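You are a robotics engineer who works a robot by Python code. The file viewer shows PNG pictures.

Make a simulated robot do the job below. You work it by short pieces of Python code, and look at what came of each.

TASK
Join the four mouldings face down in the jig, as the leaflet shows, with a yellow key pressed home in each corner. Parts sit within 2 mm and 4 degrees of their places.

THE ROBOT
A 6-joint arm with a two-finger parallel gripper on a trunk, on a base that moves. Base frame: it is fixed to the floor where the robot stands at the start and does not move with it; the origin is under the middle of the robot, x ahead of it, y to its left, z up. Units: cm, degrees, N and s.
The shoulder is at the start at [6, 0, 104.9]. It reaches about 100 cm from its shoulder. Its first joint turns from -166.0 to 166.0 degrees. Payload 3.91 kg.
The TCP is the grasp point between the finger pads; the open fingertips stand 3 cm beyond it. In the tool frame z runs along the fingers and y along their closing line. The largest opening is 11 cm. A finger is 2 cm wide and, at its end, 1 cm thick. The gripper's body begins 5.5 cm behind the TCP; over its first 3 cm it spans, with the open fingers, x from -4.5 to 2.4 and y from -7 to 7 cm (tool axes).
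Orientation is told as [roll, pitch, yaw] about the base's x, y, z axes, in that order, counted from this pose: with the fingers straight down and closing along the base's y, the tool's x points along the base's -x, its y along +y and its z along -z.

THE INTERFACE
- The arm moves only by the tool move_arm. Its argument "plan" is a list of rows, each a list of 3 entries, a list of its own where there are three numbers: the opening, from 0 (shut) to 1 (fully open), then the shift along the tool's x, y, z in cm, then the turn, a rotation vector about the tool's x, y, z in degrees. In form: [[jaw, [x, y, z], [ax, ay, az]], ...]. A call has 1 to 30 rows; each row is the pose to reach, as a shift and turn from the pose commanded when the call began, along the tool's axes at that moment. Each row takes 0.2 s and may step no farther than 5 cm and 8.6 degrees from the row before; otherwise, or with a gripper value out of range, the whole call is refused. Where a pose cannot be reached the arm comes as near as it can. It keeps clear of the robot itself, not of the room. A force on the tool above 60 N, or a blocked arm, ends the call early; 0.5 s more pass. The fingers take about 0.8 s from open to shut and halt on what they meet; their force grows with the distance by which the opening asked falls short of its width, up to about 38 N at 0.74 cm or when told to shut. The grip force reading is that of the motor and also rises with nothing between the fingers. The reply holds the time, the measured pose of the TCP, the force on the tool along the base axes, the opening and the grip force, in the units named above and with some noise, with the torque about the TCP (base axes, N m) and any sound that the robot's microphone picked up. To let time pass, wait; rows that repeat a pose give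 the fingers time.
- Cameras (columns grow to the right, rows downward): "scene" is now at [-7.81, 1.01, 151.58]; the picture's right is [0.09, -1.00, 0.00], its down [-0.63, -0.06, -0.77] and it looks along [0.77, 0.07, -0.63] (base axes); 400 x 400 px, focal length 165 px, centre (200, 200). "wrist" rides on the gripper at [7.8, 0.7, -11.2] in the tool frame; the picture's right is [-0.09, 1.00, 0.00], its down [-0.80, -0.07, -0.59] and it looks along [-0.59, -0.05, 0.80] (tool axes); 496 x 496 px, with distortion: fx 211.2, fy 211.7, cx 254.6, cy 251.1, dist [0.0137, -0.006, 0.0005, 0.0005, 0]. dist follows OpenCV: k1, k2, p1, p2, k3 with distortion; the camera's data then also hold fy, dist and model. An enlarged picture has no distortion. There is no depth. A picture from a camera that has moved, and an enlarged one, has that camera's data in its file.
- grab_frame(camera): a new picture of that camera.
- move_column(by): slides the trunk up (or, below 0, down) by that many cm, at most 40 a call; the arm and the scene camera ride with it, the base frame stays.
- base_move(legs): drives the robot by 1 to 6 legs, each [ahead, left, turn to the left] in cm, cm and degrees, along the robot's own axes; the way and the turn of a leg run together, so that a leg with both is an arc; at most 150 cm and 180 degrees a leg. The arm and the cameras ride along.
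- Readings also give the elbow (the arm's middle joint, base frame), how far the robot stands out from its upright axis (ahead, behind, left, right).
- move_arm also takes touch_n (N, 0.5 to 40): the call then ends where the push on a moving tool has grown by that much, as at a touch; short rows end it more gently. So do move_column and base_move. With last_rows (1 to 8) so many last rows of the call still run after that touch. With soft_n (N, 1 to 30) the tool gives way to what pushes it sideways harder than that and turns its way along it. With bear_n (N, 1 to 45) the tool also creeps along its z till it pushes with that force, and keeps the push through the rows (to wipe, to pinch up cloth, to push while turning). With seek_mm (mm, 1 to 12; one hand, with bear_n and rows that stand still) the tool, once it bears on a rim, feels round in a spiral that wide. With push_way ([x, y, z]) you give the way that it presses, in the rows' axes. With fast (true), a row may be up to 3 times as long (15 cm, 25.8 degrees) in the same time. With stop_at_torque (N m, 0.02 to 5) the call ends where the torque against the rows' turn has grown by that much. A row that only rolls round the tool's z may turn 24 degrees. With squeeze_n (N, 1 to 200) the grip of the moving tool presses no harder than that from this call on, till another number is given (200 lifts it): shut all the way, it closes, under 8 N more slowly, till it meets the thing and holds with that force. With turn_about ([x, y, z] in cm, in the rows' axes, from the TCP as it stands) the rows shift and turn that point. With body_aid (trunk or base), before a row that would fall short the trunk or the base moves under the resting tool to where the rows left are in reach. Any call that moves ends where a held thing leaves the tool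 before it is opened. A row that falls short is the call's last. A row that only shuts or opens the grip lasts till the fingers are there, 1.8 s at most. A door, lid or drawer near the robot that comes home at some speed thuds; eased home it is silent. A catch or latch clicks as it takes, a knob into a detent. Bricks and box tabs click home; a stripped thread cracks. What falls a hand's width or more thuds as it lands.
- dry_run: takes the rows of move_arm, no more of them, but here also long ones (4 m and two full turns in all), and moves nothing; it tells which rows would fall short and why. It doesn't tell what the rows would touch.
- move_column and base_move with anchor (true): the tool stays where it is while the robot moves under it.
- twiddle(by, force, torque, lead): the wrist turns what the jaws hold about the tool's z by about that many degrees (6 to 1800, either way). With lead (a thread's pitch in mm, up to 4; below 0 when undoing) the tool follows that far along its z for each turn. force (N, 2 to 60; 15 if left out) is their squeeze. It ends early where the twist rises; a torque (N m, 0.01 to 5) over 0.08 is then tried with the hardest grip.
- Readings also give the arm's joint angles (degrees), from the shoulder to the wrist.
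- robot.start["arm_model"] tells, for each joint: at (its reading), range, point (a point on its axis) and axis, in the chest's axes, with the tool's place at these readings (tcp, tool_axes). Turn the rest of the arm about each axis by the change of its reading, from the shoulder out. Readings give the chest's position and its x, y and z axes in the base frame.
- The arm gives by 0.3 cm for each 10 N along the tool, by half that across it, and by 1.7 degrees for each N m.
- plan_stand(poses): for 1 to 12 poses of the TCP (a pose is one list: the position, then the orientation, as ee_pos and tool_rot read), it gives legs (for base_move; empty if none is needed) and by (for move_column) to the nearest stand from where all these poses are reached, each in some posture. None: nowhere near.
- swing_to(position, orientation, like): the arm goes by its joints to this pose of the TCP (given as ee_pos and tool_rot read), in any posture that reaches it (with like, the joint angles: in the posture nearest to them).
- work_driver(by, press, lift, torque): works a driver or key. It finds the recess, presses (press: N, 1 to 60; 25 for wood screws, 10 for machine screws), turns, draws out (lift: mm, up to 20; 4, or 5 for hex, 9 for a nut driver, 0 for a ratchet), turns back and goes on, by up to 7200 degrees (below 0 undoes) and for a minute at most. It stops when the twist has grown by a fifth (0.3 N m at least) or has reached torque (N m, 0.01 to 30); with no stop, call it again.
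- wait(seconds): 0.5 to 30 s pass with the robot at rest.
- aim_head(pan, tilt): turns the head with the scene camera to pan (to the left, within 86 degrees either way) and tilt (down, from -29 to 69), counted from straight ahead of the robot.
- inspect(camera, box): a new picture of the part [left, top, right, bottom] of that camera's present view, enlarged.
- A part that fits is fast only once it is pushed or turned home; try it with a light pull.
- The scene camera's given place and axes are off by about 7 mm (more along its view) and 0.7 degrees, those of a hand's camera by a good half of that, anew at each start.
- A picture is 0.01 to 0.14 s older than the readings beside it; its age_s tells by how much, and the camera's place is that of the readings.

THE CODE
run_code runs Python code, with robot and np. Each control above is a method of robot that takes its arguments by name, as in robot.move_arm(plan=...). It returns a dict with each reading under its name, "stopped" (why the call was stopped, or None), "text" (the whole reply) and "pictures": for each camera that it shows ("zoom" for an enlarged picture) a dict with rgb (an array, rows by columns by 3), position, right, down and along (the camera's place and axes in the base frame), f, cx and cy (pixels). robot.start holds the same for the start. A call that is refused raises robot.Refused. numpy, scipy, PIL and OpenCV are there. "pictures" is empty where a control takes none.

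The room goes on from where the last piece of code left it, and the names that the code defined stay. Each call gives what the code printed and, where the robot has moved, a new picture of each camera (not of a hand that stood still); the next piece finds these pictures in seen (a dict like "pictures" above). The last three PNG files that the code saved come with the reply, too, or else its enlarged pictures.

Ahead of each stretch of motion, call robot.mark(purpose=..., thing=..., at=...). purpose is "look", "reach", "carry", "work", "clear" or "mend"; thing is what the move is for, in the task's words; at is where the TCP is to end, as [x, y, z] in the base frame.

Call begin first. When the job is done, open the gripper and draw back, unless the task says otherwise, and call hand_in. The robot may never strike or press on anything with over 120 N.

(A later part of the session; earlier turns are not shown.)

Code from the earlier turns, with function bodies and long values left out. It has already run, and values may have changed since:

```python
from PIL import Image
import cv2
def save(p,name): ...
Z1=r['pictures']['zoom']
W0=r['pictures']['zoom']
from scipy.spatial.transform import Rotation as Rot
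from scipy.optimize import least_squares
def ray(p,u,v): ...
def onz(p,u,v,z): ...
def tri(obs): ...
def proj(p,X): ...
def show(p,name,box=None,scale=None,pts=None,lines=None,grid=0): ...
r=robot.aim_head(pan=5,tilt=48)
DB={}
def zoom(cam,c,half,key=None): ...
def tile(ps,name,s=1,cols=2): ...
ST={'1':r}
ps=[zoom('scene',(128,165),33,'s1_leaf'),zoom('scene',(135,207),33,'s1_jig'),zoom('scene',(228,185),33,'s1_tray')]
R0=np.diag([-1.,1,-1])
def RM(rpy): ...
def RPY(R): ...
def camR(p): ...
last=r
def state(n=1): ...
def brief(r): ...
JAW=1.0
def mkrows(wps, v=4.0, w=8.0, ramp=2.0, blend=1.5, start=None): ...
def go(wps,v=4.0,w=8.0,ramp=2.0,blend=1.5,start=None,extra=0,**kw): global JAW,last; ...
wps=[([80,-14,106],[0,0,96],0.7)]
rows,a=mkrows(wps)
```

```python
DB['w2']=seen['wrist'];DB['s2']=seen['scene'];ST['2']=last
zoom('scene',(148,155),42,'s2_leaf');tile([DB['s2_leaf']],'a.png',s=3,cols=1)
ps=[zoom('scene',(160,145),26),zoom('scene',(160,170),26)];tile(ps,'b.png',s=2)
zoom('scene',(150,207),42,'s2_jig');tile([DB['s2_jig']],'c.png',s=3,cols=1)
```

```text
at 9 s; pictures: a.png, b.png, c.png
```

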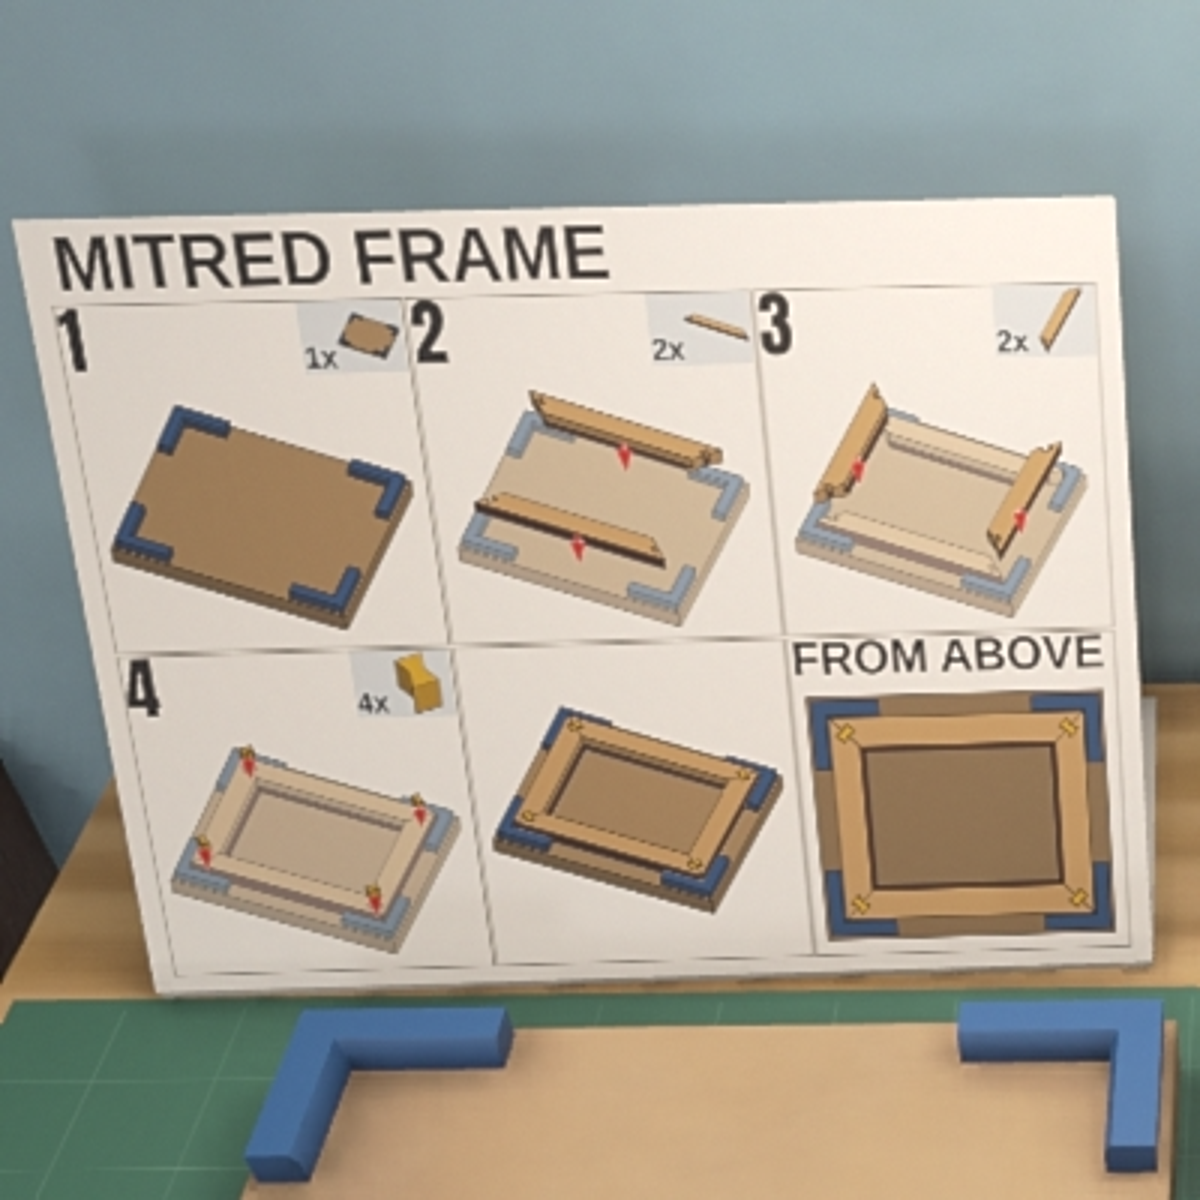

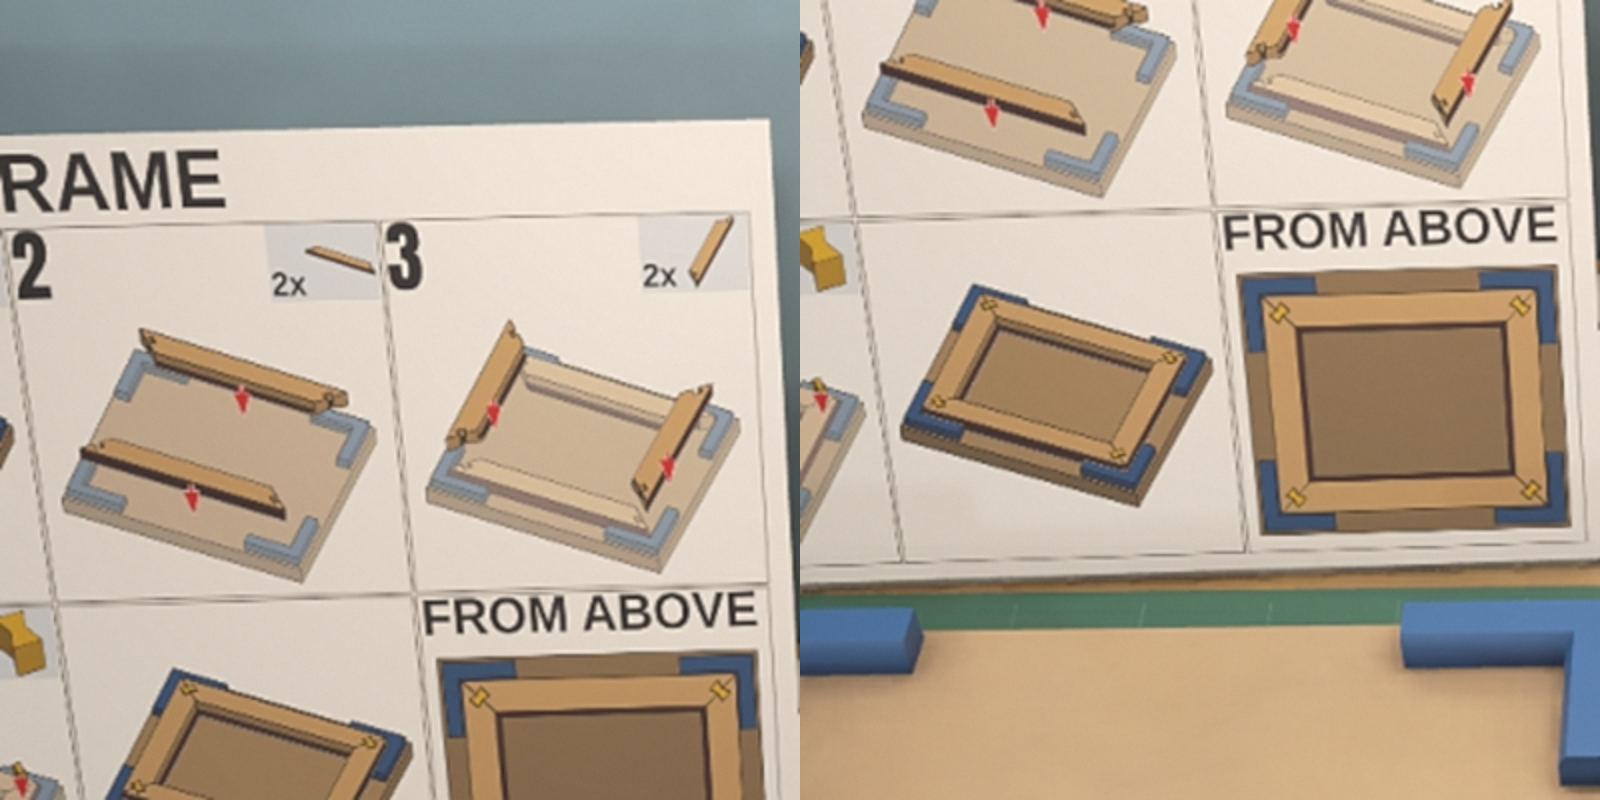

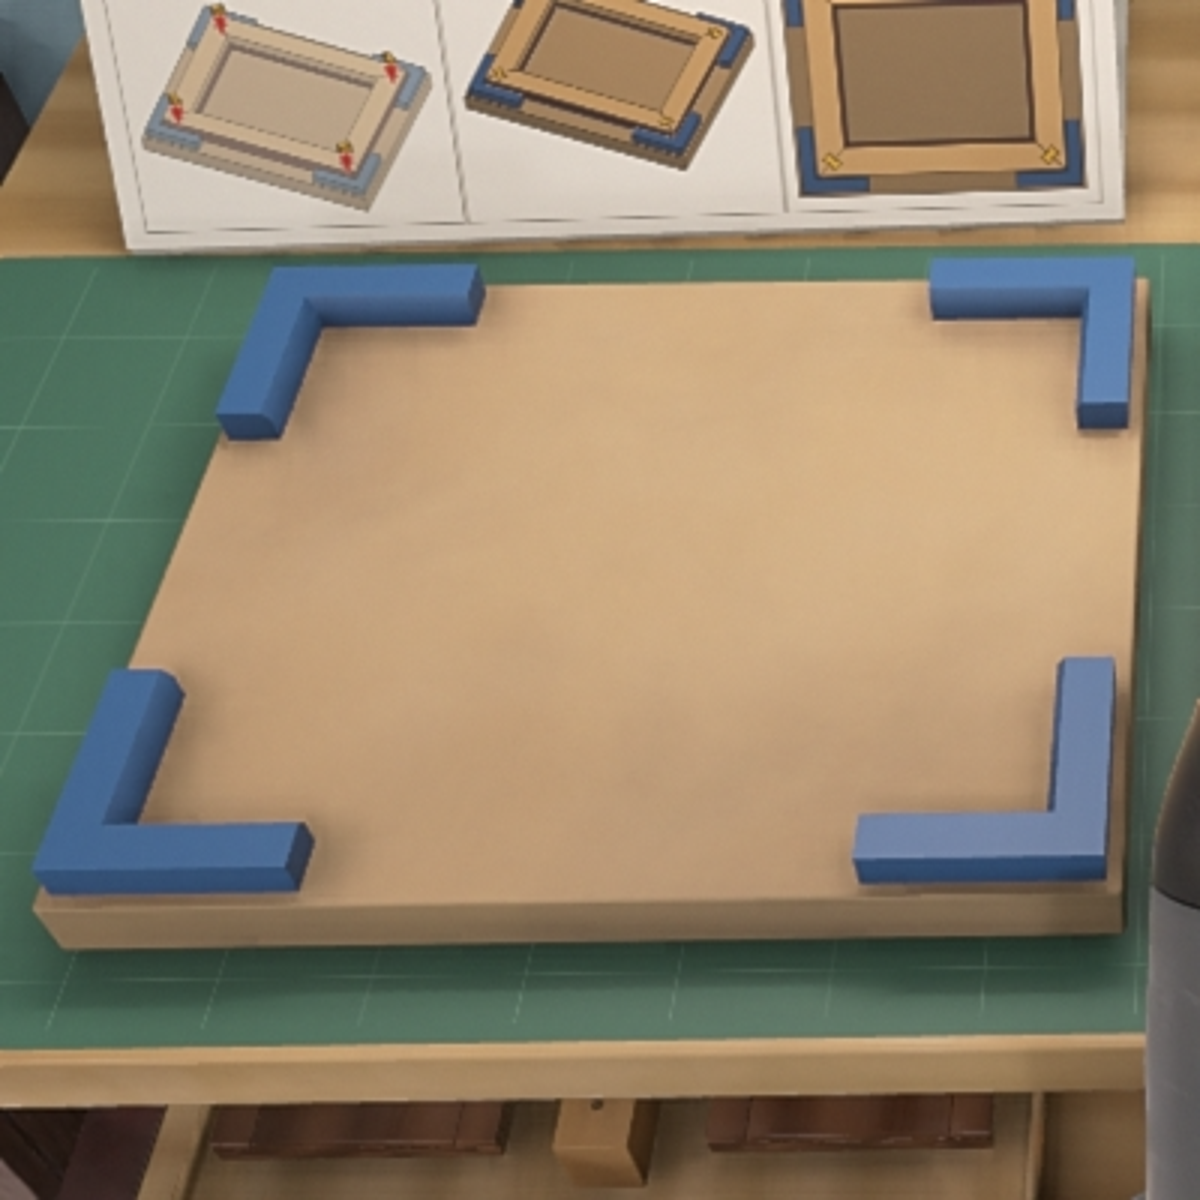

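```python
ps=[zoom('wrist',c,42,'w2_'+k) for k,c in dict(Br=(225,45),Bl=(228,222),Ar=(285,85),Al=(295,228)).items()]
tile(ps,'a.png',s=1.5)
ps=[zoom('wrist',c,42,'w2_'+k) for k,c in dict(Cr=(130,60),Dr=(62,90),Dl=(150,235),J=(265,262)).items()]
tile(ps,'b.png',s=1.5)
for p in ps: print(p['position'],p['along'].round(5).tolist(),p['right'].round(5).tolist(),p['f'],p['cx'],p['cy'])
r=robot.grab_frame(camera='wrist');print(r.keys(),r['text'])
```

```text
[ 80.03 -21.82 117.39] [-0.011, 0.5958, -0.8031] [-0.9999, -0.0157, 0.0021] 1245.5 980.7 1368.2
[ 80.03 -21.82 117.39] [-0.011, 0.5958, -0.8031] [-0.9999, -0.0157, 0.0021] 1229.7 1368.3 1182.7
[ 80.03 -21.82 117.39] [-0.011, 0.5958, -0.8031] [-0.9999, -0.0157, 0.0021] 1251.6 865.9 343.2
[ 80.03 -21.82 117.39] [-0.011, 0.5958, -0.8031] [-0.9999, -0.0157, 0.0021] 1247.9 186.5 183.8
dict_keys(['stopped', 'text', 'taken', 'pictures']) taken
at 9 s; pictures: a.png, b.png
```

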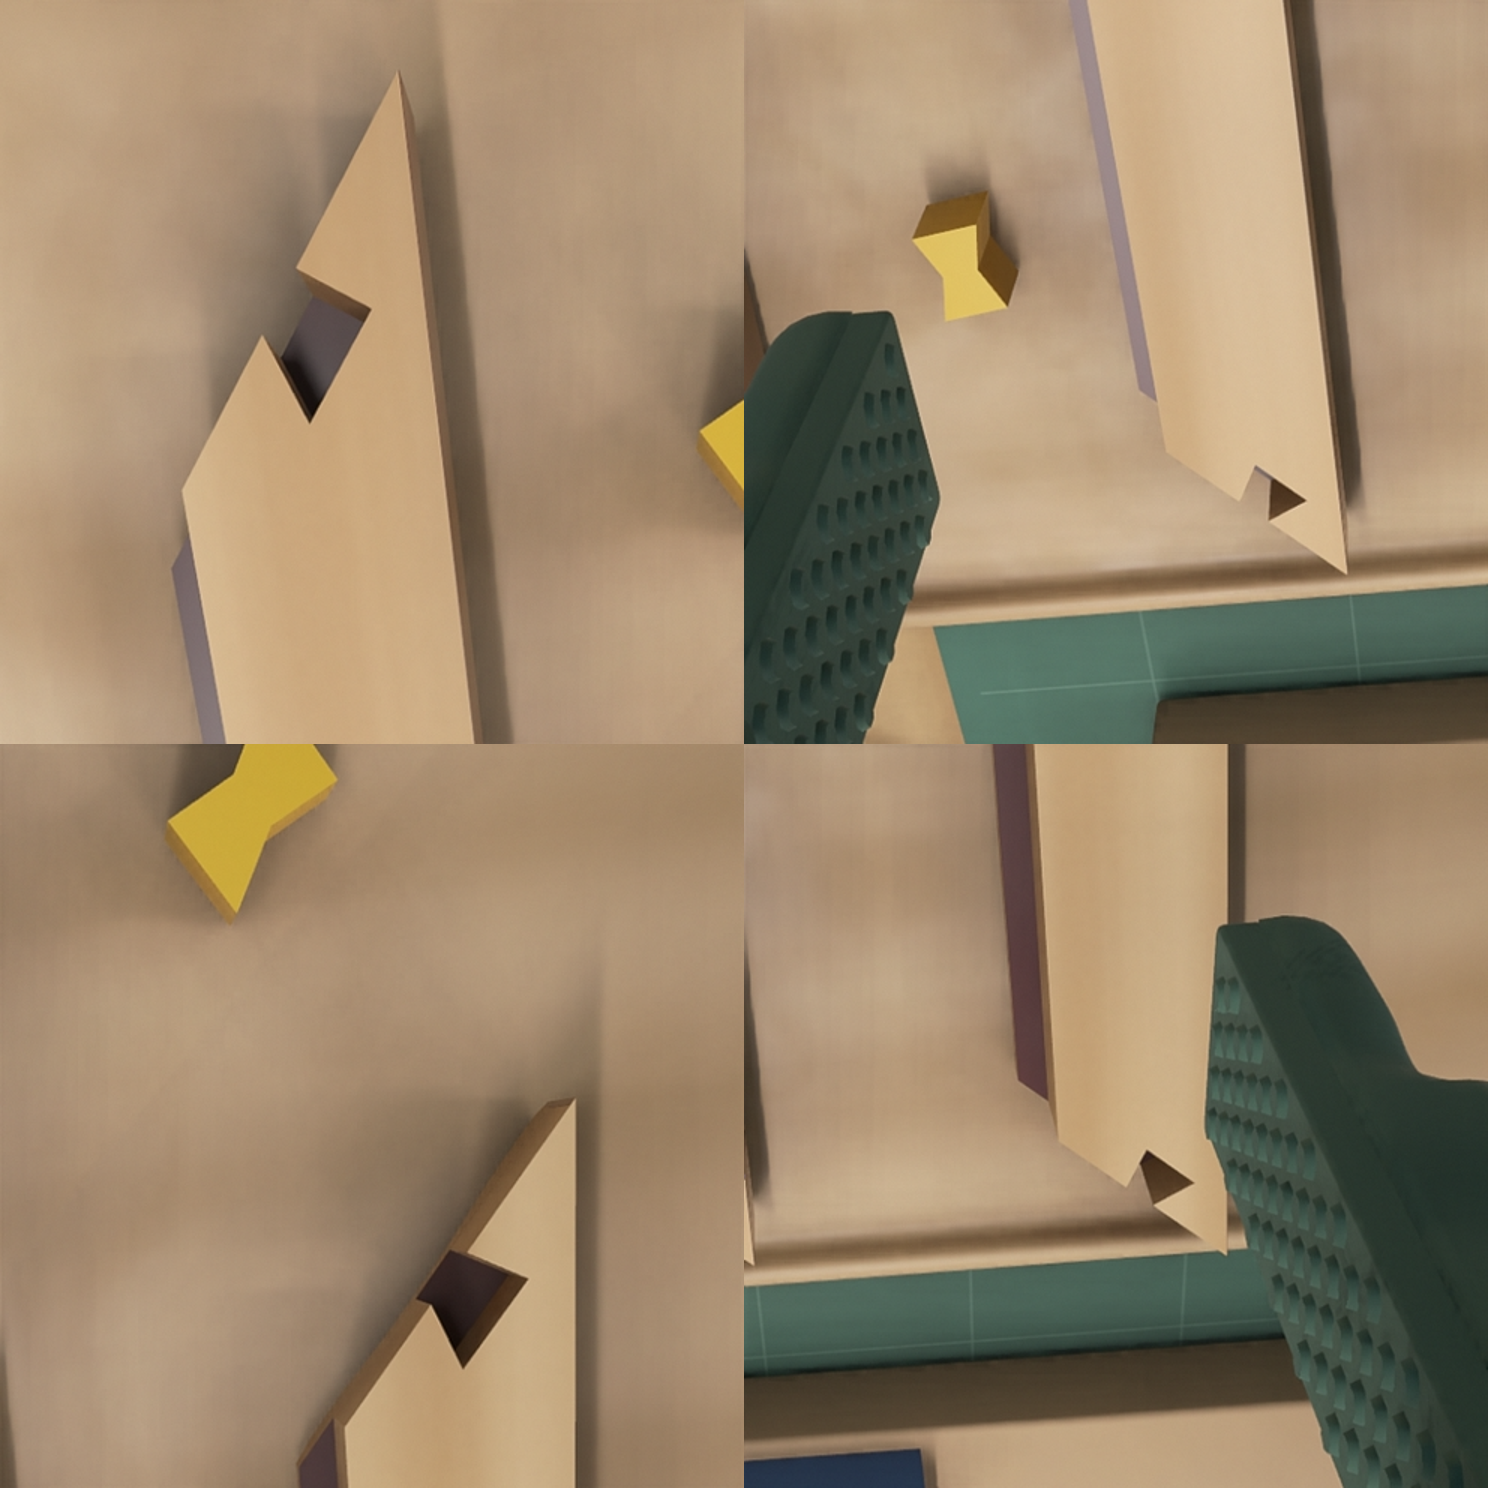

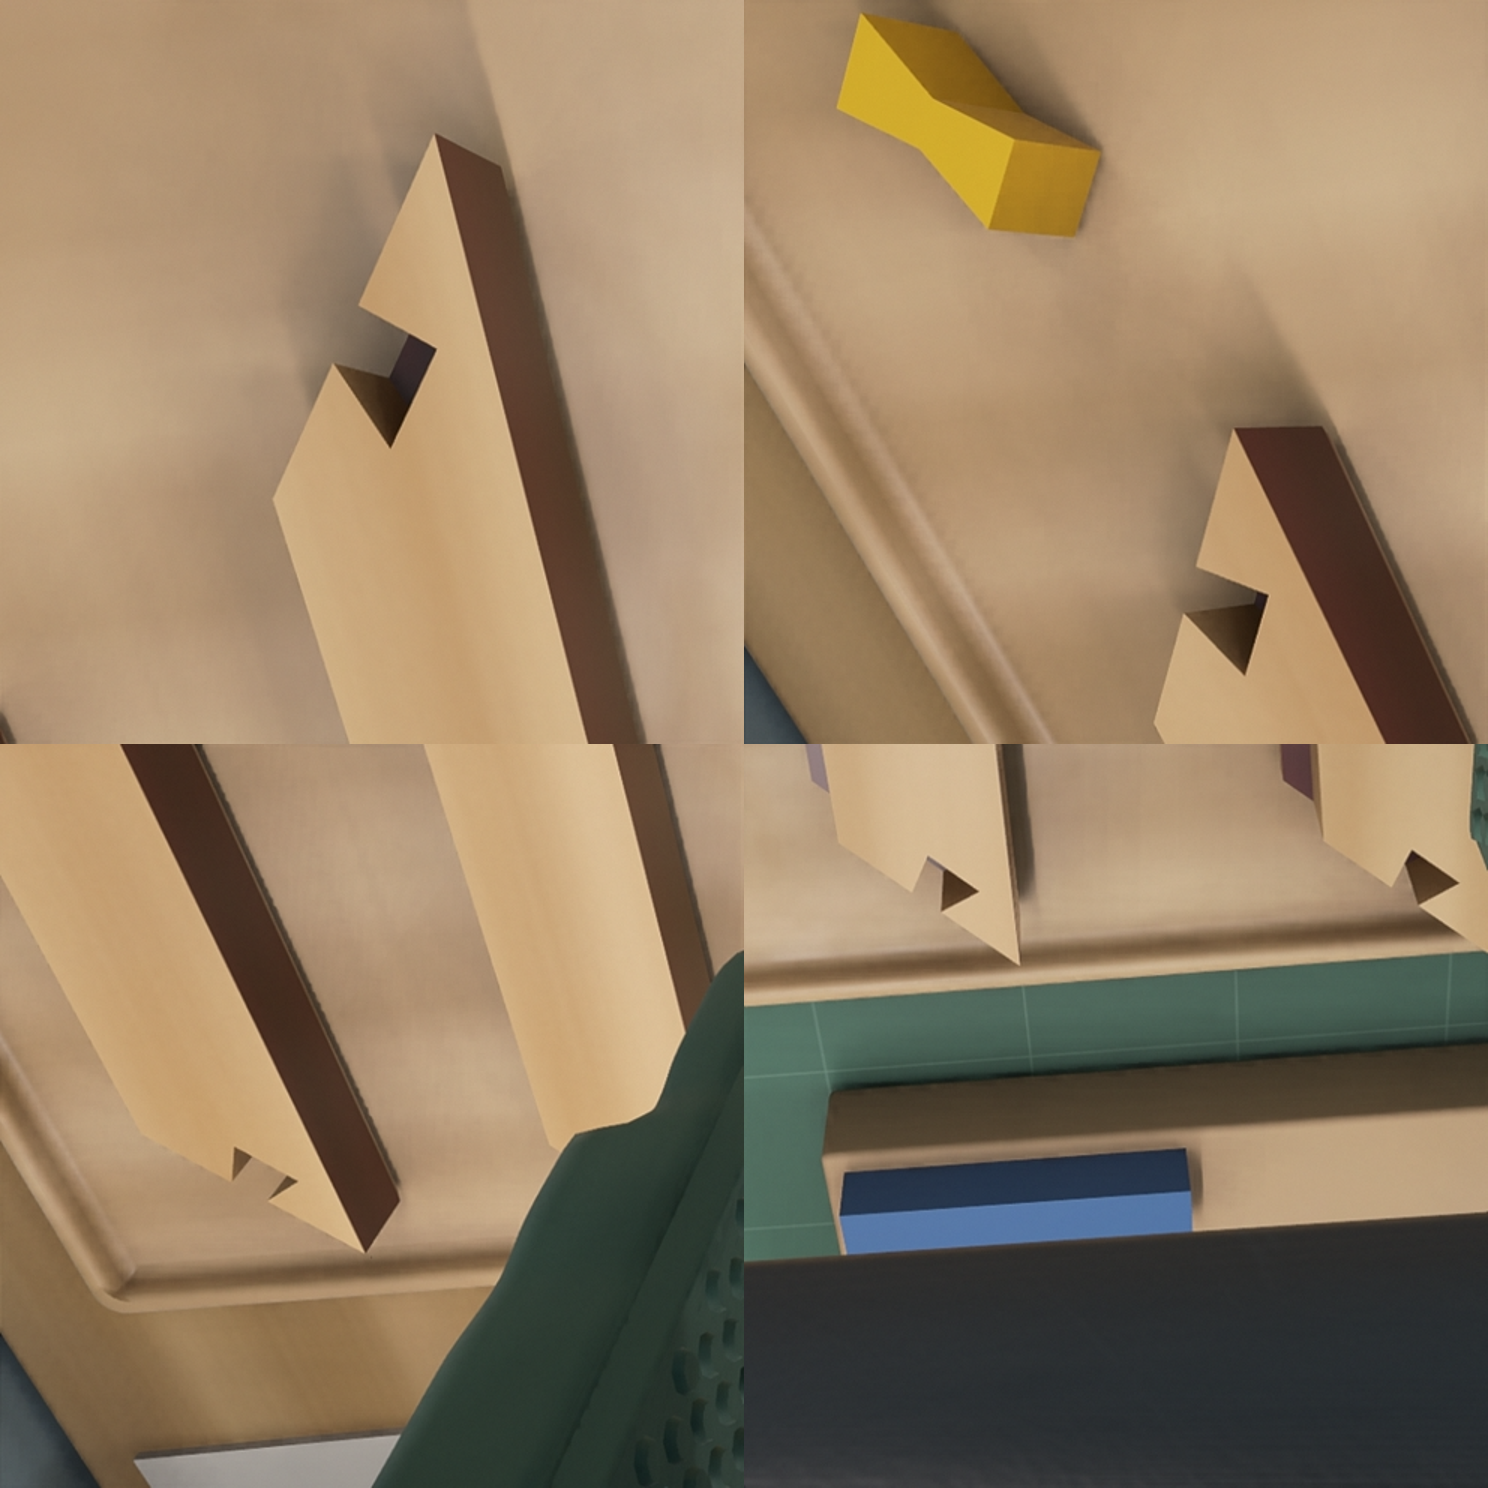

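```python
DB['Z1']=Z1;DB['w0']=W0
P=dict(he=np.zeros(6),se=np.zeros(6),
 L=np.array([29.3,23.4]),m=np.array([3.3,0.6,1.8,0.5]),slot=np.array([2.6,0.38,0.63,1.0]),zt=np.array([87.]),
 A=np.array([70.4,-10.7,9.6]),B=np.array([80,-13.4,6.3]),C=np.array([91,-11.6,2.5]),D=np.array([99.7,-9,6.2]),
 J=np.array([68,21,6.]),Jd=np.array([11.7,14.7,0.3,2.0,6.0]),Jz=np.array([87.5,1.4]),
 K1=np.array([76,-25,50.]),K2=np.array([85.3,-5.2,95.]),K3=np.array([90.6,-30.3,0.]),K4=np.array([103,-23.7,150.]),kd=np.array([0.95,0.33,0.58,1.5]))
def cam(p,P):
    d=P['he'] if p['rgb'].shape[0]==496 else P['se']
    R=camR(p);q=dict(p);q['position']=np.array(p['position'])+R@d[:3]
    R=R@Rot.from_rotvec(d[3:],degrees=True).as_matrix();q['right'],q['down'],q['along']=R.T
    return q
def place(pose,xy,z):
    a=np.radians(pose[2]);c,s=np.cos(a),np.sin(a)
    return np.array([pose[0]+c*xy[0]-s*xy[1],pose[1]+s*xy[0]+c*xy[1],z])
q2=np.sqrt(.5)
def mloc(P,obj,end,n):
    # local: x inward from the outer edge, y along; z from the top
    L=P['L'][0 if obj[0] in 'BC' else 1];w,lip,h,lh=P['m'];s0,a,b,d=P['slot']
    sd=dict(tip=(0,0,0),tipb=(0,0,-h),n1=(s0-a,0,0),n2=(s0+a,0,0),w1=(s0-b,d,0),w2=(s0+b,d,0),inn=(w/q2,0,0),lip=((w+lip)/q2,0,lh-h))[n]
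    x=(sd[0]-sd[1])*q2;y=L/2-(sd[0]+sd[1])*q2
    return np.array([x,y if end=='l' else -y,sd[2]])
def kloc(P,n):
    l,a,b,h=P['kd'];i=int(n[1])
    x,y=[(l,b),(0,a),(-l,b),(-l,-b),(0,-a),(l,-b)][i]
    return np.array([x,y,0 if n[0]=='t' else -h])
def pose6(v,x):
    return v[:3]+Rot.from_euler('xyz',v[3:],degrees=True).apply(x)
def pt(P,name):
    obj,*rest=name.split('.')
    if obj[0] in 'ABCD':
        x=mloc(P,obj,*rest)
        if len(P[obj])==6: return pose6(P[obj],x)
        return place(P[obj],x,(P['zt'][0] if len(obj)==1 else P['Jz'][0]+P['m'][2])+x[2])
    if obj[0]=='K':
        x=kloc(P,rest[0])
        if len(P[obj])==6: return pose6(P[obj],x)
        return place(P[obj],x,P['zt'][0]-P['m'][2]+P['kd'][3]+x[2])
    if obj[0]=='J':
        c,n=rest;X,Y,ch,t,al=P['Jd'];z0,h=P['Jz']
        sx=-1 if c[0]=='N' else 1;sy=-1 if c[1]=='R' else 1
        o={'o':t,'i':ch if n[2]=='t' else 0}[n[1]]
        xy={'c':(X+o,Y+o),'y':(X+o,Y-al),'x':(X-al,Y+o)}[n[0]]
        return place(P[obj],(sx*xy[0],sy*xy[1]),z0+(h if n[2]=='t' else 0))
OBS=[]
def add(key,off,s,pre,**k):
    for n,(u,v) in k.items(): OBS.append((key,pre+'.'+n,(u-off[0])/s,(v-off[1])/s))
add('w2_Br',(0,0),1.5,'B.r',tip=(399,70),n1=(296,268),w1=(371,309),w2=(310,423),n2=(262,335),inn=(182,490),lip=(172,569))
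add('w2_Bl',(744,0),1.5,'B.l',tip=(1347,574),n1=(1268,521),w1=(1306,501),w2=(1255,465),n2=(1239,501),inn=(1167,452),lip=(1139,390))
add('w2_Ar',(0,744),1.5,'A.r',tip=(576,1099),n1=(469,1253),w1=(528,1279),w2=(463,1369),n2=(432,1305),inn=(344,1427))
add('w2_Al',(744,744),1.5,'A.l',tip=(1227,1255),n1=(1154,1205),w1=(1194,1183),w2=(1147,1150),n2=(1127,1187),inn=(1059,1140),lip=(1018,1080))
add('w2_Cr',(0,0),1.5,'C.r',tip=(435,133),n1=(358,305),w1=(437,349),w2=(391,448),n2=(333,363),inn=(273,499),tipb=(501,166))
add('w2_Dr',(744,0),1.5,'D.r',tip=(1234,428),n1=(1196,567),w1=(1268,595),w2=(1245,676),n2=(1183,613),inn=(1154,723),tipb=(1323,426))
add('w2_Dl',(0,744),1.5,'D.l',tip=(366,1253),n1=(268,1201),w1=(298,1181),w2=(235,1147),n2=(231,1182),inn=(141,1134),tipb=(399,1199))
add('w2_Dr',(744,0),1.5,'K4',t2=(861,12),t3=(837,108),t5=(989,229),t0=(1015,139),t1=(933,97),t4=(920,149),b0=(1100,152),b5=(1076,237))
add('w2_Bl',(744,0),1.5,'K2',t3=(913,238),t2=(976,225),t0=(1008,307),t5=(945,321))
add('w1_tray',(744,0),1.5,'A.r',tip=(817,277),inn=(957,333));add('w1_tray',(744,0),1.5,'A.l',tip=(1381,131),inn=(1344,236))
add('w1_tray',(744,0),1.5,'B.r',tip=(831,479),inn=(957,527));add('w1_tray',(744,0),1.5,'C.r',tip=(1004,641))
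for o,a,b in [('A.l',(179,873),(182,928)),('A.r',(907,732),(905,786)),('B.l',(168,647),(171,697)),('B.r',(1005,534),(1003,581)),('C.l',(118,428),(121,475)),('C.r',(892,366),(891,411)),('D.l',(133,301),(135,345)),('D.r',(707,237),(706,278))]:
    add('Z1',(0,0),3,o,tip=a,tipb=b)
add('w1_NR',(0,0),1.5,'J.NR',cot=(152,234),cit=(275,312),yot=(545,139),yit=(581,239),cib=(330,317),xot=(350,655),xit=(422,638),xib=(458,617),yob=(568,133),yib=(608,248))
add('w1_NL',(744,0),1.5,'J.NL',cot=(1330,122),cit=(1231,264),yot=(862,233),yit=(873,347),xot=(1317,643),xit=(1230,661),xib=(1198,653))
add('w1_FR',(0,744),1.5,'J.FR',cot=(253,1275),cit=(287,1217),yot=(529,1230),yit=(511,1180),yib=(515,1143),cib=(307,1177))
add('w1_FL',(744,744),1.5,'J.FL',cit=(1204,1189),yot=(959,1285),yit=(953,1230),yib=(945,1192),xit=(1204,958),xot=(1276,945),xib=(1176,936),xob=(1259,922))
add('w2_J',(744,744),1.5,'J.FR',cot=(840,1216),cob=(845,1173),xob=(1186,1148),xot=(1190,1191))
add('w0',(0,0),2,'J.NL',cot=(824,396),yot=(627,430),xot=(841,559),cob=(820,381))
add('s2_jig',(0,0),3,'J.NL',cot=(34,870),yot=(284,866),xot=(115,670),cit=(102,824))
add('s2_jig',(0,0),3,'J.NR',cot=(1107,854),yot=(853,858),xot=(1114,657),cit=(1053,811))
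add('s2_jig',(0,0),3,'J.FL',cot=(274,267),yot=(477,264),xot=(216,414),cit=(306,298))
add('s2_jig',(0,0),3,'J.FR',cot=(1134,257),yot=(931,259),xot=(1128,401),cit=(1089,287))
PRI=dict(he=(np.zeros(6),np.array([.3,.3,.4,.3,.3,.3])),se=(np.zeros(6),np.array([.5,.5,.8,.5,.5,.5])))
def fit(free,obs=(),edges=(),verbose=True,pri=None,sig=1.0):
    pri=dict(PRI,**(pri or {}))
    sz=[len(P[k]) for k in free];ix=np.r_[0,np.cumsum(sz)]
    def un(x):
        Q=dict(P)
        for i,k in enumerate(free):Q[k]=x[ix[i]:ix[i+1]]
        return Q
    def res(x,parts=False):
        Q=un(x);cs={};ps={};out=[]
        def C(k):
            if k not in cs: cs[k]=cam(DB[k],Q)
            return cs[k]
        def X(n):
            if n not in ps: ps[n]=pt(Q,n)
            return ps[n]
        for k,n,u,v in obs: out.append((proj(C(k),X(n))[0]-[u,v])/sig)
        for k,n1,n2,uv,wt in edges:
            a,b=proj(C(k),np.array([X(n1),X(n2)]));t=(b-a)/np.linalg.norm(b-a)
            out.append(((uv-a)@np.array([-t[1],t[0]]))*wt)
        if parts: return out
        for k in free:
            if k in pri: out.append((Q[k]-pri[k][0])/pri[k][1])
        return np.concatenate(out)
    s=least_squares(res,np.concatenate([P[k] for k in free]),loss='soft_l1',f_scale=1.5)
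    P.update(un(s.x));sd=np.sqrt(np.diag(np.linalg.pinv(s.jac.T@s.jac)))
    if verbose:
        print('rms',np.sqrt(np.mean(s.fun**2)).round(2),'n',len(s.fun))
        for i,k in enumerate(free):print(k,P[k],'+-',sd[ix[i]:ix[i+1]])
    return res(s.x,True)
out=fit(['he','se','L','m','slot','zt','A','B','C','D','J','Jd','Jz','K2','K4','kd'],OBS)
for o,e in zip(OBS,out):
    if np.abs(e).max()>1.5:print(o[:2],e)
```

```text
rms 0.52 n 288
he [ 0.047 -0.118 -0.28  -0.15   0.084  0.259] +- [0.065 0.168 0.176 0.072 0.063 0.076]
se [ 0.175  0.269  0.079 -0.458  0.157  0.125] +- [0.206 0.208 0.177 0.122 0.119 0.065]
L [30.024 24.014] +- [0.077 0.061]
m [3.41  0.604 2.021 0.417] +- [0.011 0.013 0.026 0.053]
slot [2.547 0.385 0.678 0.913] +- [0.01  0.006 0.006 0.007]
zt [84.677] +- [0.25]
A [ 71.39  -11.221   9.172] +- [0.051 0.062 0.096]
B [ 81.126 -13.949   5.932] +- [0.044 0.061 0.093]
C [ 92.14  -12.138   2.184] +- [0.058 0.055 0.194]
D [100.975  -9.499   5.848] +- [0.056 0.048 0.114]
J [67.959 22.525  5.832] +- [0.051 0.034 0.086]
Jd [12.029 15.022  0.308  1.97   6.022] +- [0.028 0.032 0.017 0.017 0.02 ]
Jz [84.547  1.438] +- [0.256 0.032]
K2 [ 87.16   -5.792 103.585] +- [0.036 0.049 0.809]
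K4 [104.969 -24.716 137.059] +- [0.087 0.081 0.426]
kd [0.9   0.361 0.644 1.592] +- [0.007 0.015 0.008 0.028]
('w1_tray', 'A.l.tip') [-3.388 -0.158]
('w1_NR', 'J.NR.cib') [-1.858 -1.701]
('w0', 'J.NL.cot') [-0.024  2.26 ]
('w0', 'J.NL.yot') [-0.313  2.382]
at 9 s; pictures: none, as the robot has not moved
```

```python
OBS=[o for o in OBS if o[:2] not in [('w1_tray','A.l.tip'),('w1_NR','J.NR.cib')]]
P['L']=np.array([30.,24.]);P['m']=np.array([3.4,.6,2.,.4])
out=fit(['he','se','slot','zt','A','B','C','D','J','Jd','Jz','K2','K4','kd'],OBS)
g=place(P['B'],(1.7,0),P['zt'][0]+1.7);print(g)
robot.mark(purpose='reach',thing='long moulding',at=g.round(1).tolist())
go([(g+[0,0,4.5],[0,0,P['B'][2]+90],0.5)],v=3)
```

```text
rms 0.46 n 284
he [ 0.054 -0.189 -0.261 -0.204  0.081  0.256] +- [0.064 0.155 0.177 0.069 0.062 0.075]
se [ 0.15   0.305  0.103 -0.453  0.173  0.113] +- [0.206 0.164 0.14  0.118 0.118 0.062]
slot [2.541 0.385 0.678 0.911] +- [0.007 0.006 0.006 0.007]
zt [84.652] +- [0.227]
A [ 71.394 -11.24    9.186] +- [0.039 0.046 0.096]
B [ 81.125 -13.964   5.927] +- [0.043 0.038 0.092]
C [ 92.131 -12.155   2.157] +- [0.056 0.036 0.191]
D [100.961  -9.516   5.809] +- [0.038 0.037 0.111]
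J [67.955 22.527  5.83 ] +- [0.028 0.031 0.085]
Jd [12.051 15.041  0.289  1.95   6.042] +- [0.019 0.02  0.017 0.017 0.017]
Jz [84.495  1.446] +- [0.241 0.032]
K2 [ 87.149  -5.823 103.581] +- [0.036 0.04  0.809]
K4 [104.926 -24.725 137.03 ] +- [0.065 0.042 0.426]
kd [0.898 0.36  0.644 1.591] +- [0.007 0.015 0.008 0.028]
[ 82.816 -13.788  86.352]
t 10.7 pos [82.93, -13.87, 90.87] rot [-0.1, 0.1, 95.9] F [0.5, -0.2, 0.0] T [-0.02, -0.01, 0.04] w 5.59 ff 0.1 stop None
    joint angles: [1.1, 47.3, 0.0, 80.9, -0.1, 51.6, -96.9]
    joints allow a turn about the tool's z of: [270.0, -70.0]
at 11 s; pictures: scene, wrist
```

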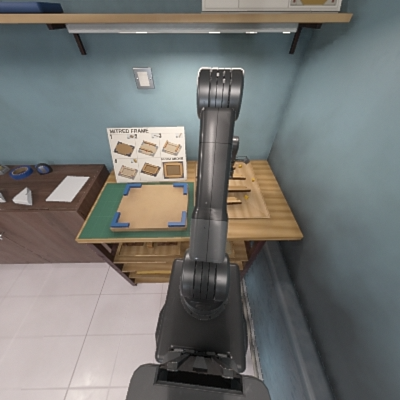

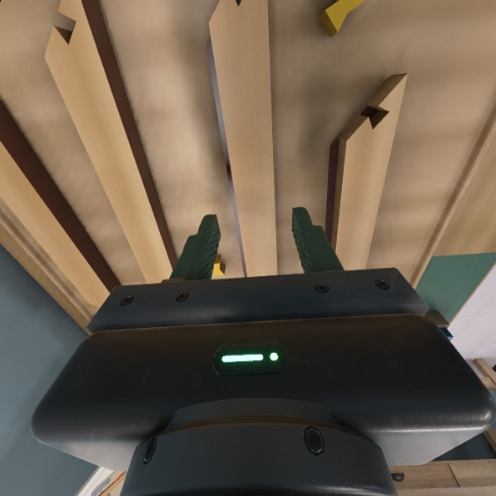

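```python
from scipy.ndimage import map_coordinates,gaussian_filter
DB['w3']=seen['wrist'];ST['3']=last
for k,c,h in [('Ar',(368,112),46),('Cr',(68,42),42),('Br',(240,42),42),('K1',(340,42),42),('F',(254,232),62)]: zoom('wrist',c,h,'w3_'+k)
def medges(o):
    E=[]
    for e in 'lr':
        ch=['tip','n1','w1','w2','n2','inn'];E+=[(f'{o}.{e}.{a}',f'{o}.{e}.{b}') for a,b in zip(ch,ch[1:])]
    return E+[(f'{o}.l.tip',f'{o}.r.tip'),(f'{o}.l.inn',f'{o}.r.inn')]
def jedges(o='J',cs=('NR','NL','FR','FL')):
    E=[]
    for c in cs:
        ch=['cot','yot','yit','cit','xit','xot','cot'];E+=[(f'{o}.{c}.{a}',f'{o}.{c}.{b}') for a,b in zip(ch,ch[1:])]
    return E
def kedges(o): return [(f'{o}.t{i}',f'{o}.t{(i+1)%6}') for i in range(6)]
def wood(c): return (c[0]>125)&(c[0]>c[1])&(c[1]>c[2])&(c[2]>0.42*c[0])
def blue(c): return (c[2]>c[0]+30)&(c[2]>c[1]+15)&(c[2]>90)
def yellow(c): return (c[0]>70)&(c[2]<0.5*c[0])&(c[1]>.6*c[0])&(c[0]>c[1])
def finger(c): return (c[1]>c[0]+3)or(max(c)-min(c)<14 and max(c)<90 and c[2]>=c[0])
def measure(key,E,rng=5,step=7,mg=3.0,test=None):
    p=DB[key];c=cam(p,P);im=gaussian_filter(p['rgb'].astype(float),(.7,.7,0));N=im.shape[0];out=[]
    for n1,n2 in E:
        X=np.array([pt(P,n1),pt(P,n2)])
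        if ((X-c['position'])@c['along']).min()<.5: continue
        a,b=proj(c,X);Ln=np.linalg.norm(b-a)
        if Ln<12: continue
        t=(b-a)/Ln;nn=np.array([-t[1],t[0]]);uv=[];offs=[]
        ok=test or {'J':blue,'K':yellow}.get(n1[0],wood)
        for s in np.arange(5,Ln-4.9,step):
            q=a+s*t
            if q.min()<rng+5 or q.max()>N-rng-5: continue
            d=np.arange(-rng-3,rng+3.01,.25)
            G=q[None,None]+d[:,None,None]*nn+np.arange(-2,3)[None,:,None]*t
            pr=np.stack([map_coordinates(im[...,k],[G[...,1]-.5,G[...,0]-.5],order=1).mean(1) for k in range(3)],1)
            g=np.linalg.norm(pr[6:]-pr[:-6],axis=1)/1.5;dd=d[3:-3]
            cand=[i for i in range(9,len(g)-9) if g[i]>=g[i-4:i+5].max() and g[i]>mg]
            cand=[i for i in cand if (ok(pr[i+3-10]) or ok(pr[i+3+10])) and (n1[0]=='J' or not(finger(pr[i+3-10]) or finger(pr[i+3+10])))]
            if not cand: continue
            i=max(cand,key=lambda i:g[i]**.5*np.exp(-.5*(dd[i]/rng*1.5)**2))
            w=np.maximum(g[i-5:i+6]-.5*g[i],0);o=(dd[i-5:i+6]*w).sum()/w.sum()
            uv.append(q+o*nn);offs.append((s,o))
        if len(uv)>=2:
            uv=np.array(uv);offs=np.array(offs);keep=np.abs(offs[:,1]-np.median(offs[:,1]))<1.8
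            if keep.sum()>=2 and keep.mean()>.5: out.append((key,n1,n2,uv[keep],1/0.7/np.sqrt(max(keep.sum()/2,1))))
    return out
def overlay(keys,E,name,meas=(),s=1.5,cols=2):
    ps=[]
    for key in keys:
        p=DB[key];c=cam(p,P);im=np.array(Image.fromarray(p['rgb']).resize((int(496*s),)*2,Image.BICUBIC));k=im.shape[0]/p['rgb'].shape[0]
        f=lambda q:(int(round(np.clip(q[0]*k-.5,-1e5,1e5)*16)),int(round(np.clip(q[1]*k-.5,-1e5,1e5)*16)))
        for n1,n2 in E:
            X=np.array([pt(P,n1),pt(P,n2)])
            if ((X-c['position'])@c['along']).min()<.5: continue
            a,b=proj(c,X);cv2.line(im,f(a),f(b),(255,0,255),1,cv2.LINE_AA,4)
        for m in meas:
            if m[0]==key:
                for q in m[3]: cv2.circle(im,f(q),24,(0,255,255),-1,cv2.LINE_AA,4)
        ps.append(dict(rgb=im))
    tile(ps,name,1,cols)
ALL=sum([medges(o) for o in 'ABCD'],[])+jedges()+kedges('K2')+kedges('K4')
overlay(['w3_Ar','w3_Cr','w3_Br','w3_F'],ALL,'a.png')
```

```text
at 11 s; pictures: a.png
```

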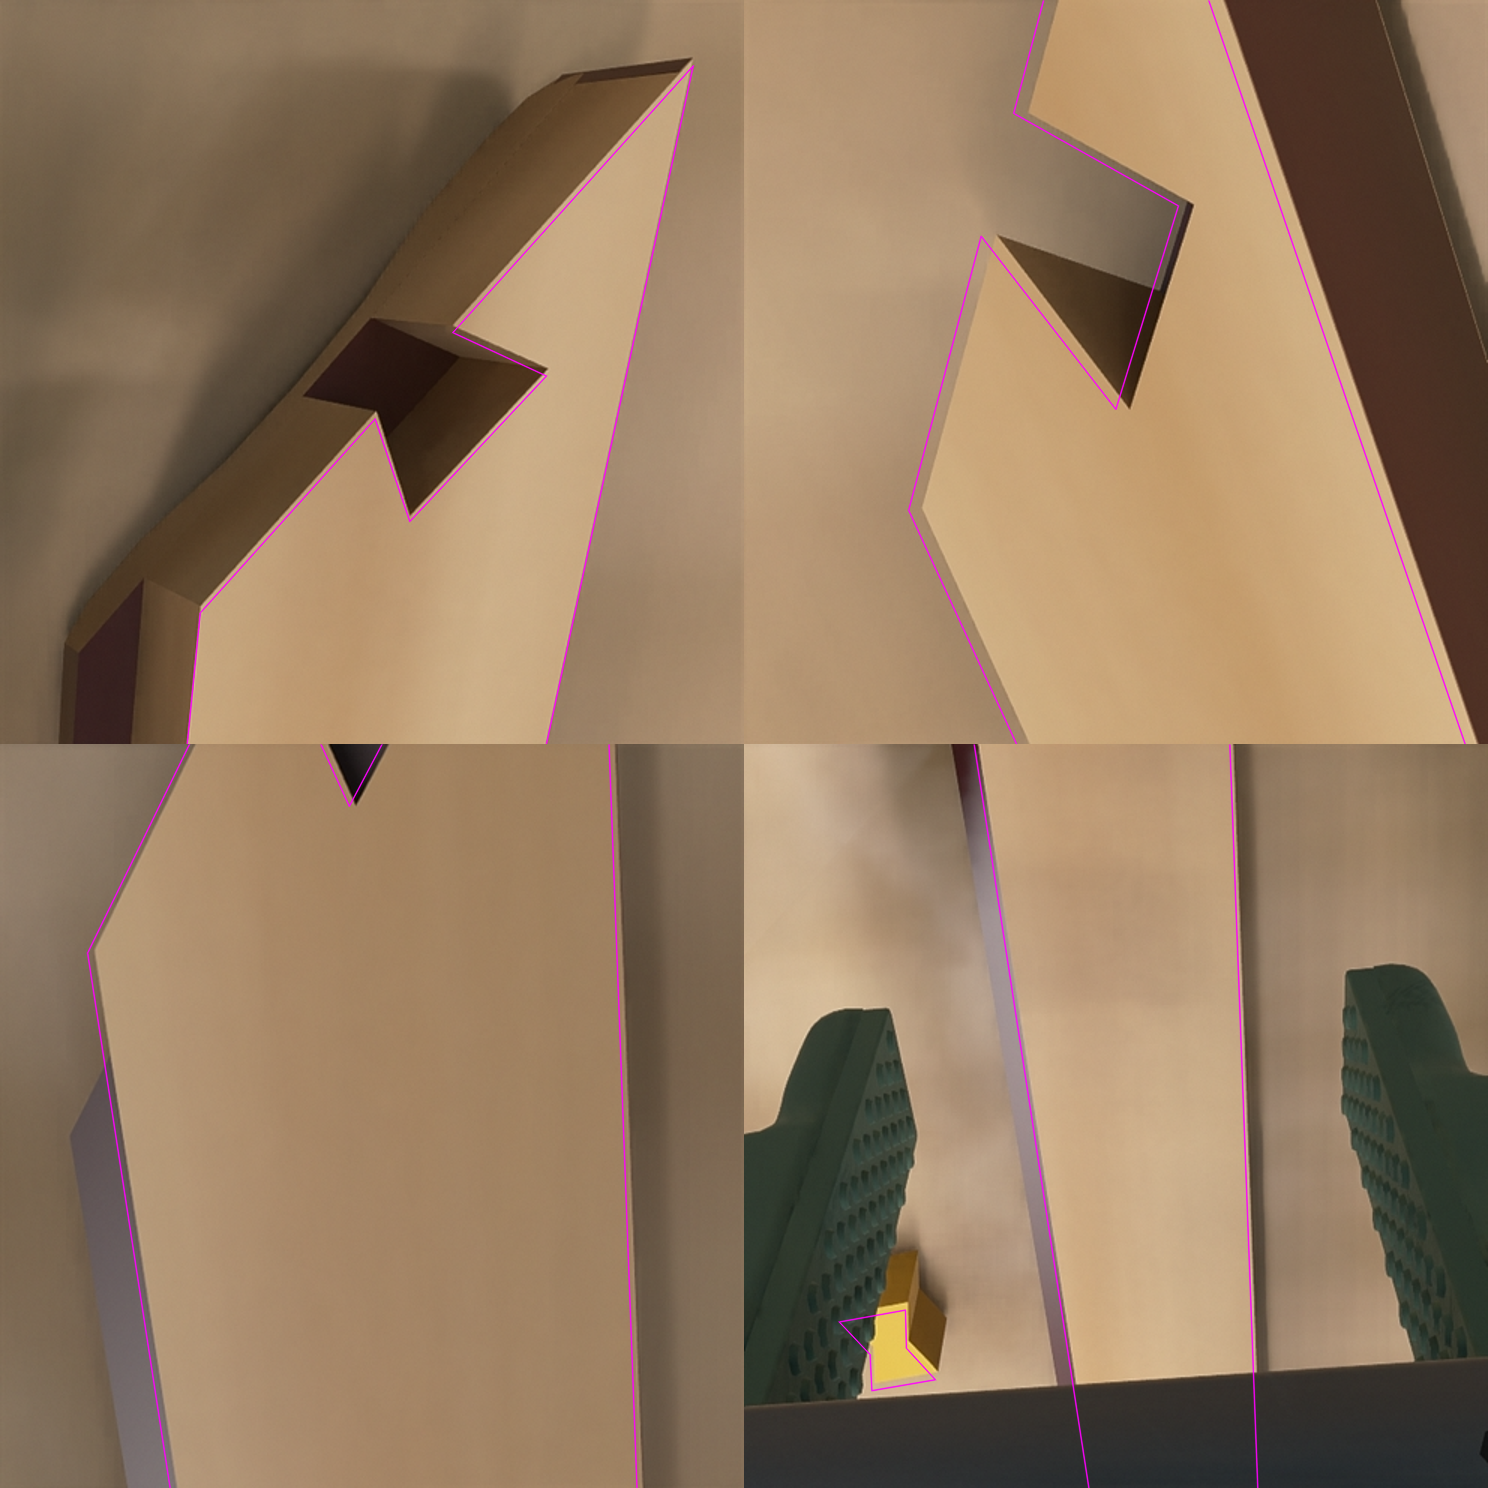

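```python
add('w3_Ar',(0,0),1.5,'A.r',tip=(693,58),n1=(453,325),w1=(548,369),w2=(410,515),n2=(376,411),inn=(201,605),lip=(78,653))
add('w3_Cr',(744,0),1.5,'C.r',n1=(1028,111),w1=(1194,204),w2=(1130,409),n2=(997,235),inn=(922,508))
FREE=['he','se','slot','zt','A','B','C','D','J','Jd','Jz','K2','K4','kd']
out=fit(FREE,OBS,verbose=False)
EDG=[]
for k in DB:
    if k[0]=='w' and '_' in k: EDG+=measure(k,ALL,rng=3)
print(len(EDG))
out=fit(FREE,OBS,EDG)
for e,o in zip(EDG,out[len(OBS):]):
    m=np.mean(o)/e[4]
    if abs(m)>0.9: print(e[:3],len(o),round(m,2))
overlay(['w3_Ar','w3_Cr','w3_Br','w3_F'],ALL,'a.png',EDG)
overlay(['w1_NR','w1_NL','w1_tray','w2_Bl'],ALL,'b.png',EDG)
```

```text
169
rms 0.4 n 2863
he [-0.157 -0.107 -0.134 -0.06   0.323  0.234] +- [0.048 0.128 0.171 0.017 0.046 0.063]
se [ 0.476  0.1    0.267 -0.607 -0.035  0.121] +- [0.2   0.13  0.139 0.116 0.116 0.056]
slot [2.531 0.384 0.684 0.915] +- [0.003 0.003 0.003 0.002]
zt [84.511] +- [0.213]
A [ 71.476 -11.204   9.332] +- [0.034 0.023 0.077]
B [ 81.216 -13.9     6.112] +- [0.038 0.014 0.08 ]
C [ 92.195 -12.047   2.371] +- [0.036 0.015 0.098]
D [101.027  -9.4     6.041] +- [0.031 0.024 0.09 ]
J [67.974 22.497  5.952] +- [0.014 0.028 0.078]
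Jd [12.03  15.021  0.292  1.961  6.037] +- [0.016 0.016 0.016 0.016 0.016]
Jz [84.444  1.466] +- [0.217 0.027]
K2 [ 87.21   -5.729 104.13 ] +- [0.028 0.019 0.483]
K4 [105.046 -24.593 137.116] +- [0.058 0.03  0.301]
kd [0.896 0.357 0.646 1.603] +- [0.004 0.007 0.006 0.027]
('w1_FR', 'C.l.tip', 'C.l.n1') 2 1.38
('w1_FR', 'C.l.tip', 'C.r.tip') 10 -0.94
('w1_tray', 'A.l.n1', 'A.l.w1') 2 -1.67
('w1_tray', 'B.r.tip', 'B.r.n1') 5 -0.99
('w1_tray', 'B.r.w1', 'B.r.w2') 3 -0.9
('w2_Ar', 'A.r.w1', 'A.r.w2') 10 -0.91
('w2_Ar', 'A.l.tip', 'A.r.tip') 35 1.28
('w2_Al', 'A.l.n1', 'A.l.w1') 4 0.92
('w2_Al', 'A.l.w2', 'A.l.n2') 3 -0.98
('w2_Cr', 'C.r.tip', 'C.r.n1') 16 2.29
('w2_Cr', 'C.r.w1', 'C.r.w2') 10 1.86
('w2_Cr', 'C.r.w2', 'C.r.n2') 9 -1.22
('w2_Cr', 'C.r.n2', 'C.r.inn') 13 2.2
('w2_Cr', 'C.l.tip', 'C.r.tip') 58 -1.08
('w2_Cr', 'C.l.inn', 'C.r.inn') 23 -1.77
('w2_J', 'A.l.n1', 'A.l.w1') 4 1.08
('w2_J', 'A.l.w2', 'A.l.n2') 3 -1.06
('w3_Ar', 'A.r.tip', 'A.r.n1') 33 1.07
('w3_Ar', 'A.r.n2', 'A.r.inn') 24 1.07
('w3_Cr', 'C.r.w1', 'C.r.w2') 19 -0.97
('w3_Cr', 'C.l.tip', 'C.r.tip') 72 1.06
('w3_Cr', 'C.l.inn', 'C.r.inn') 22 1.02
at 11 s; pictures: a.png, b.png
```

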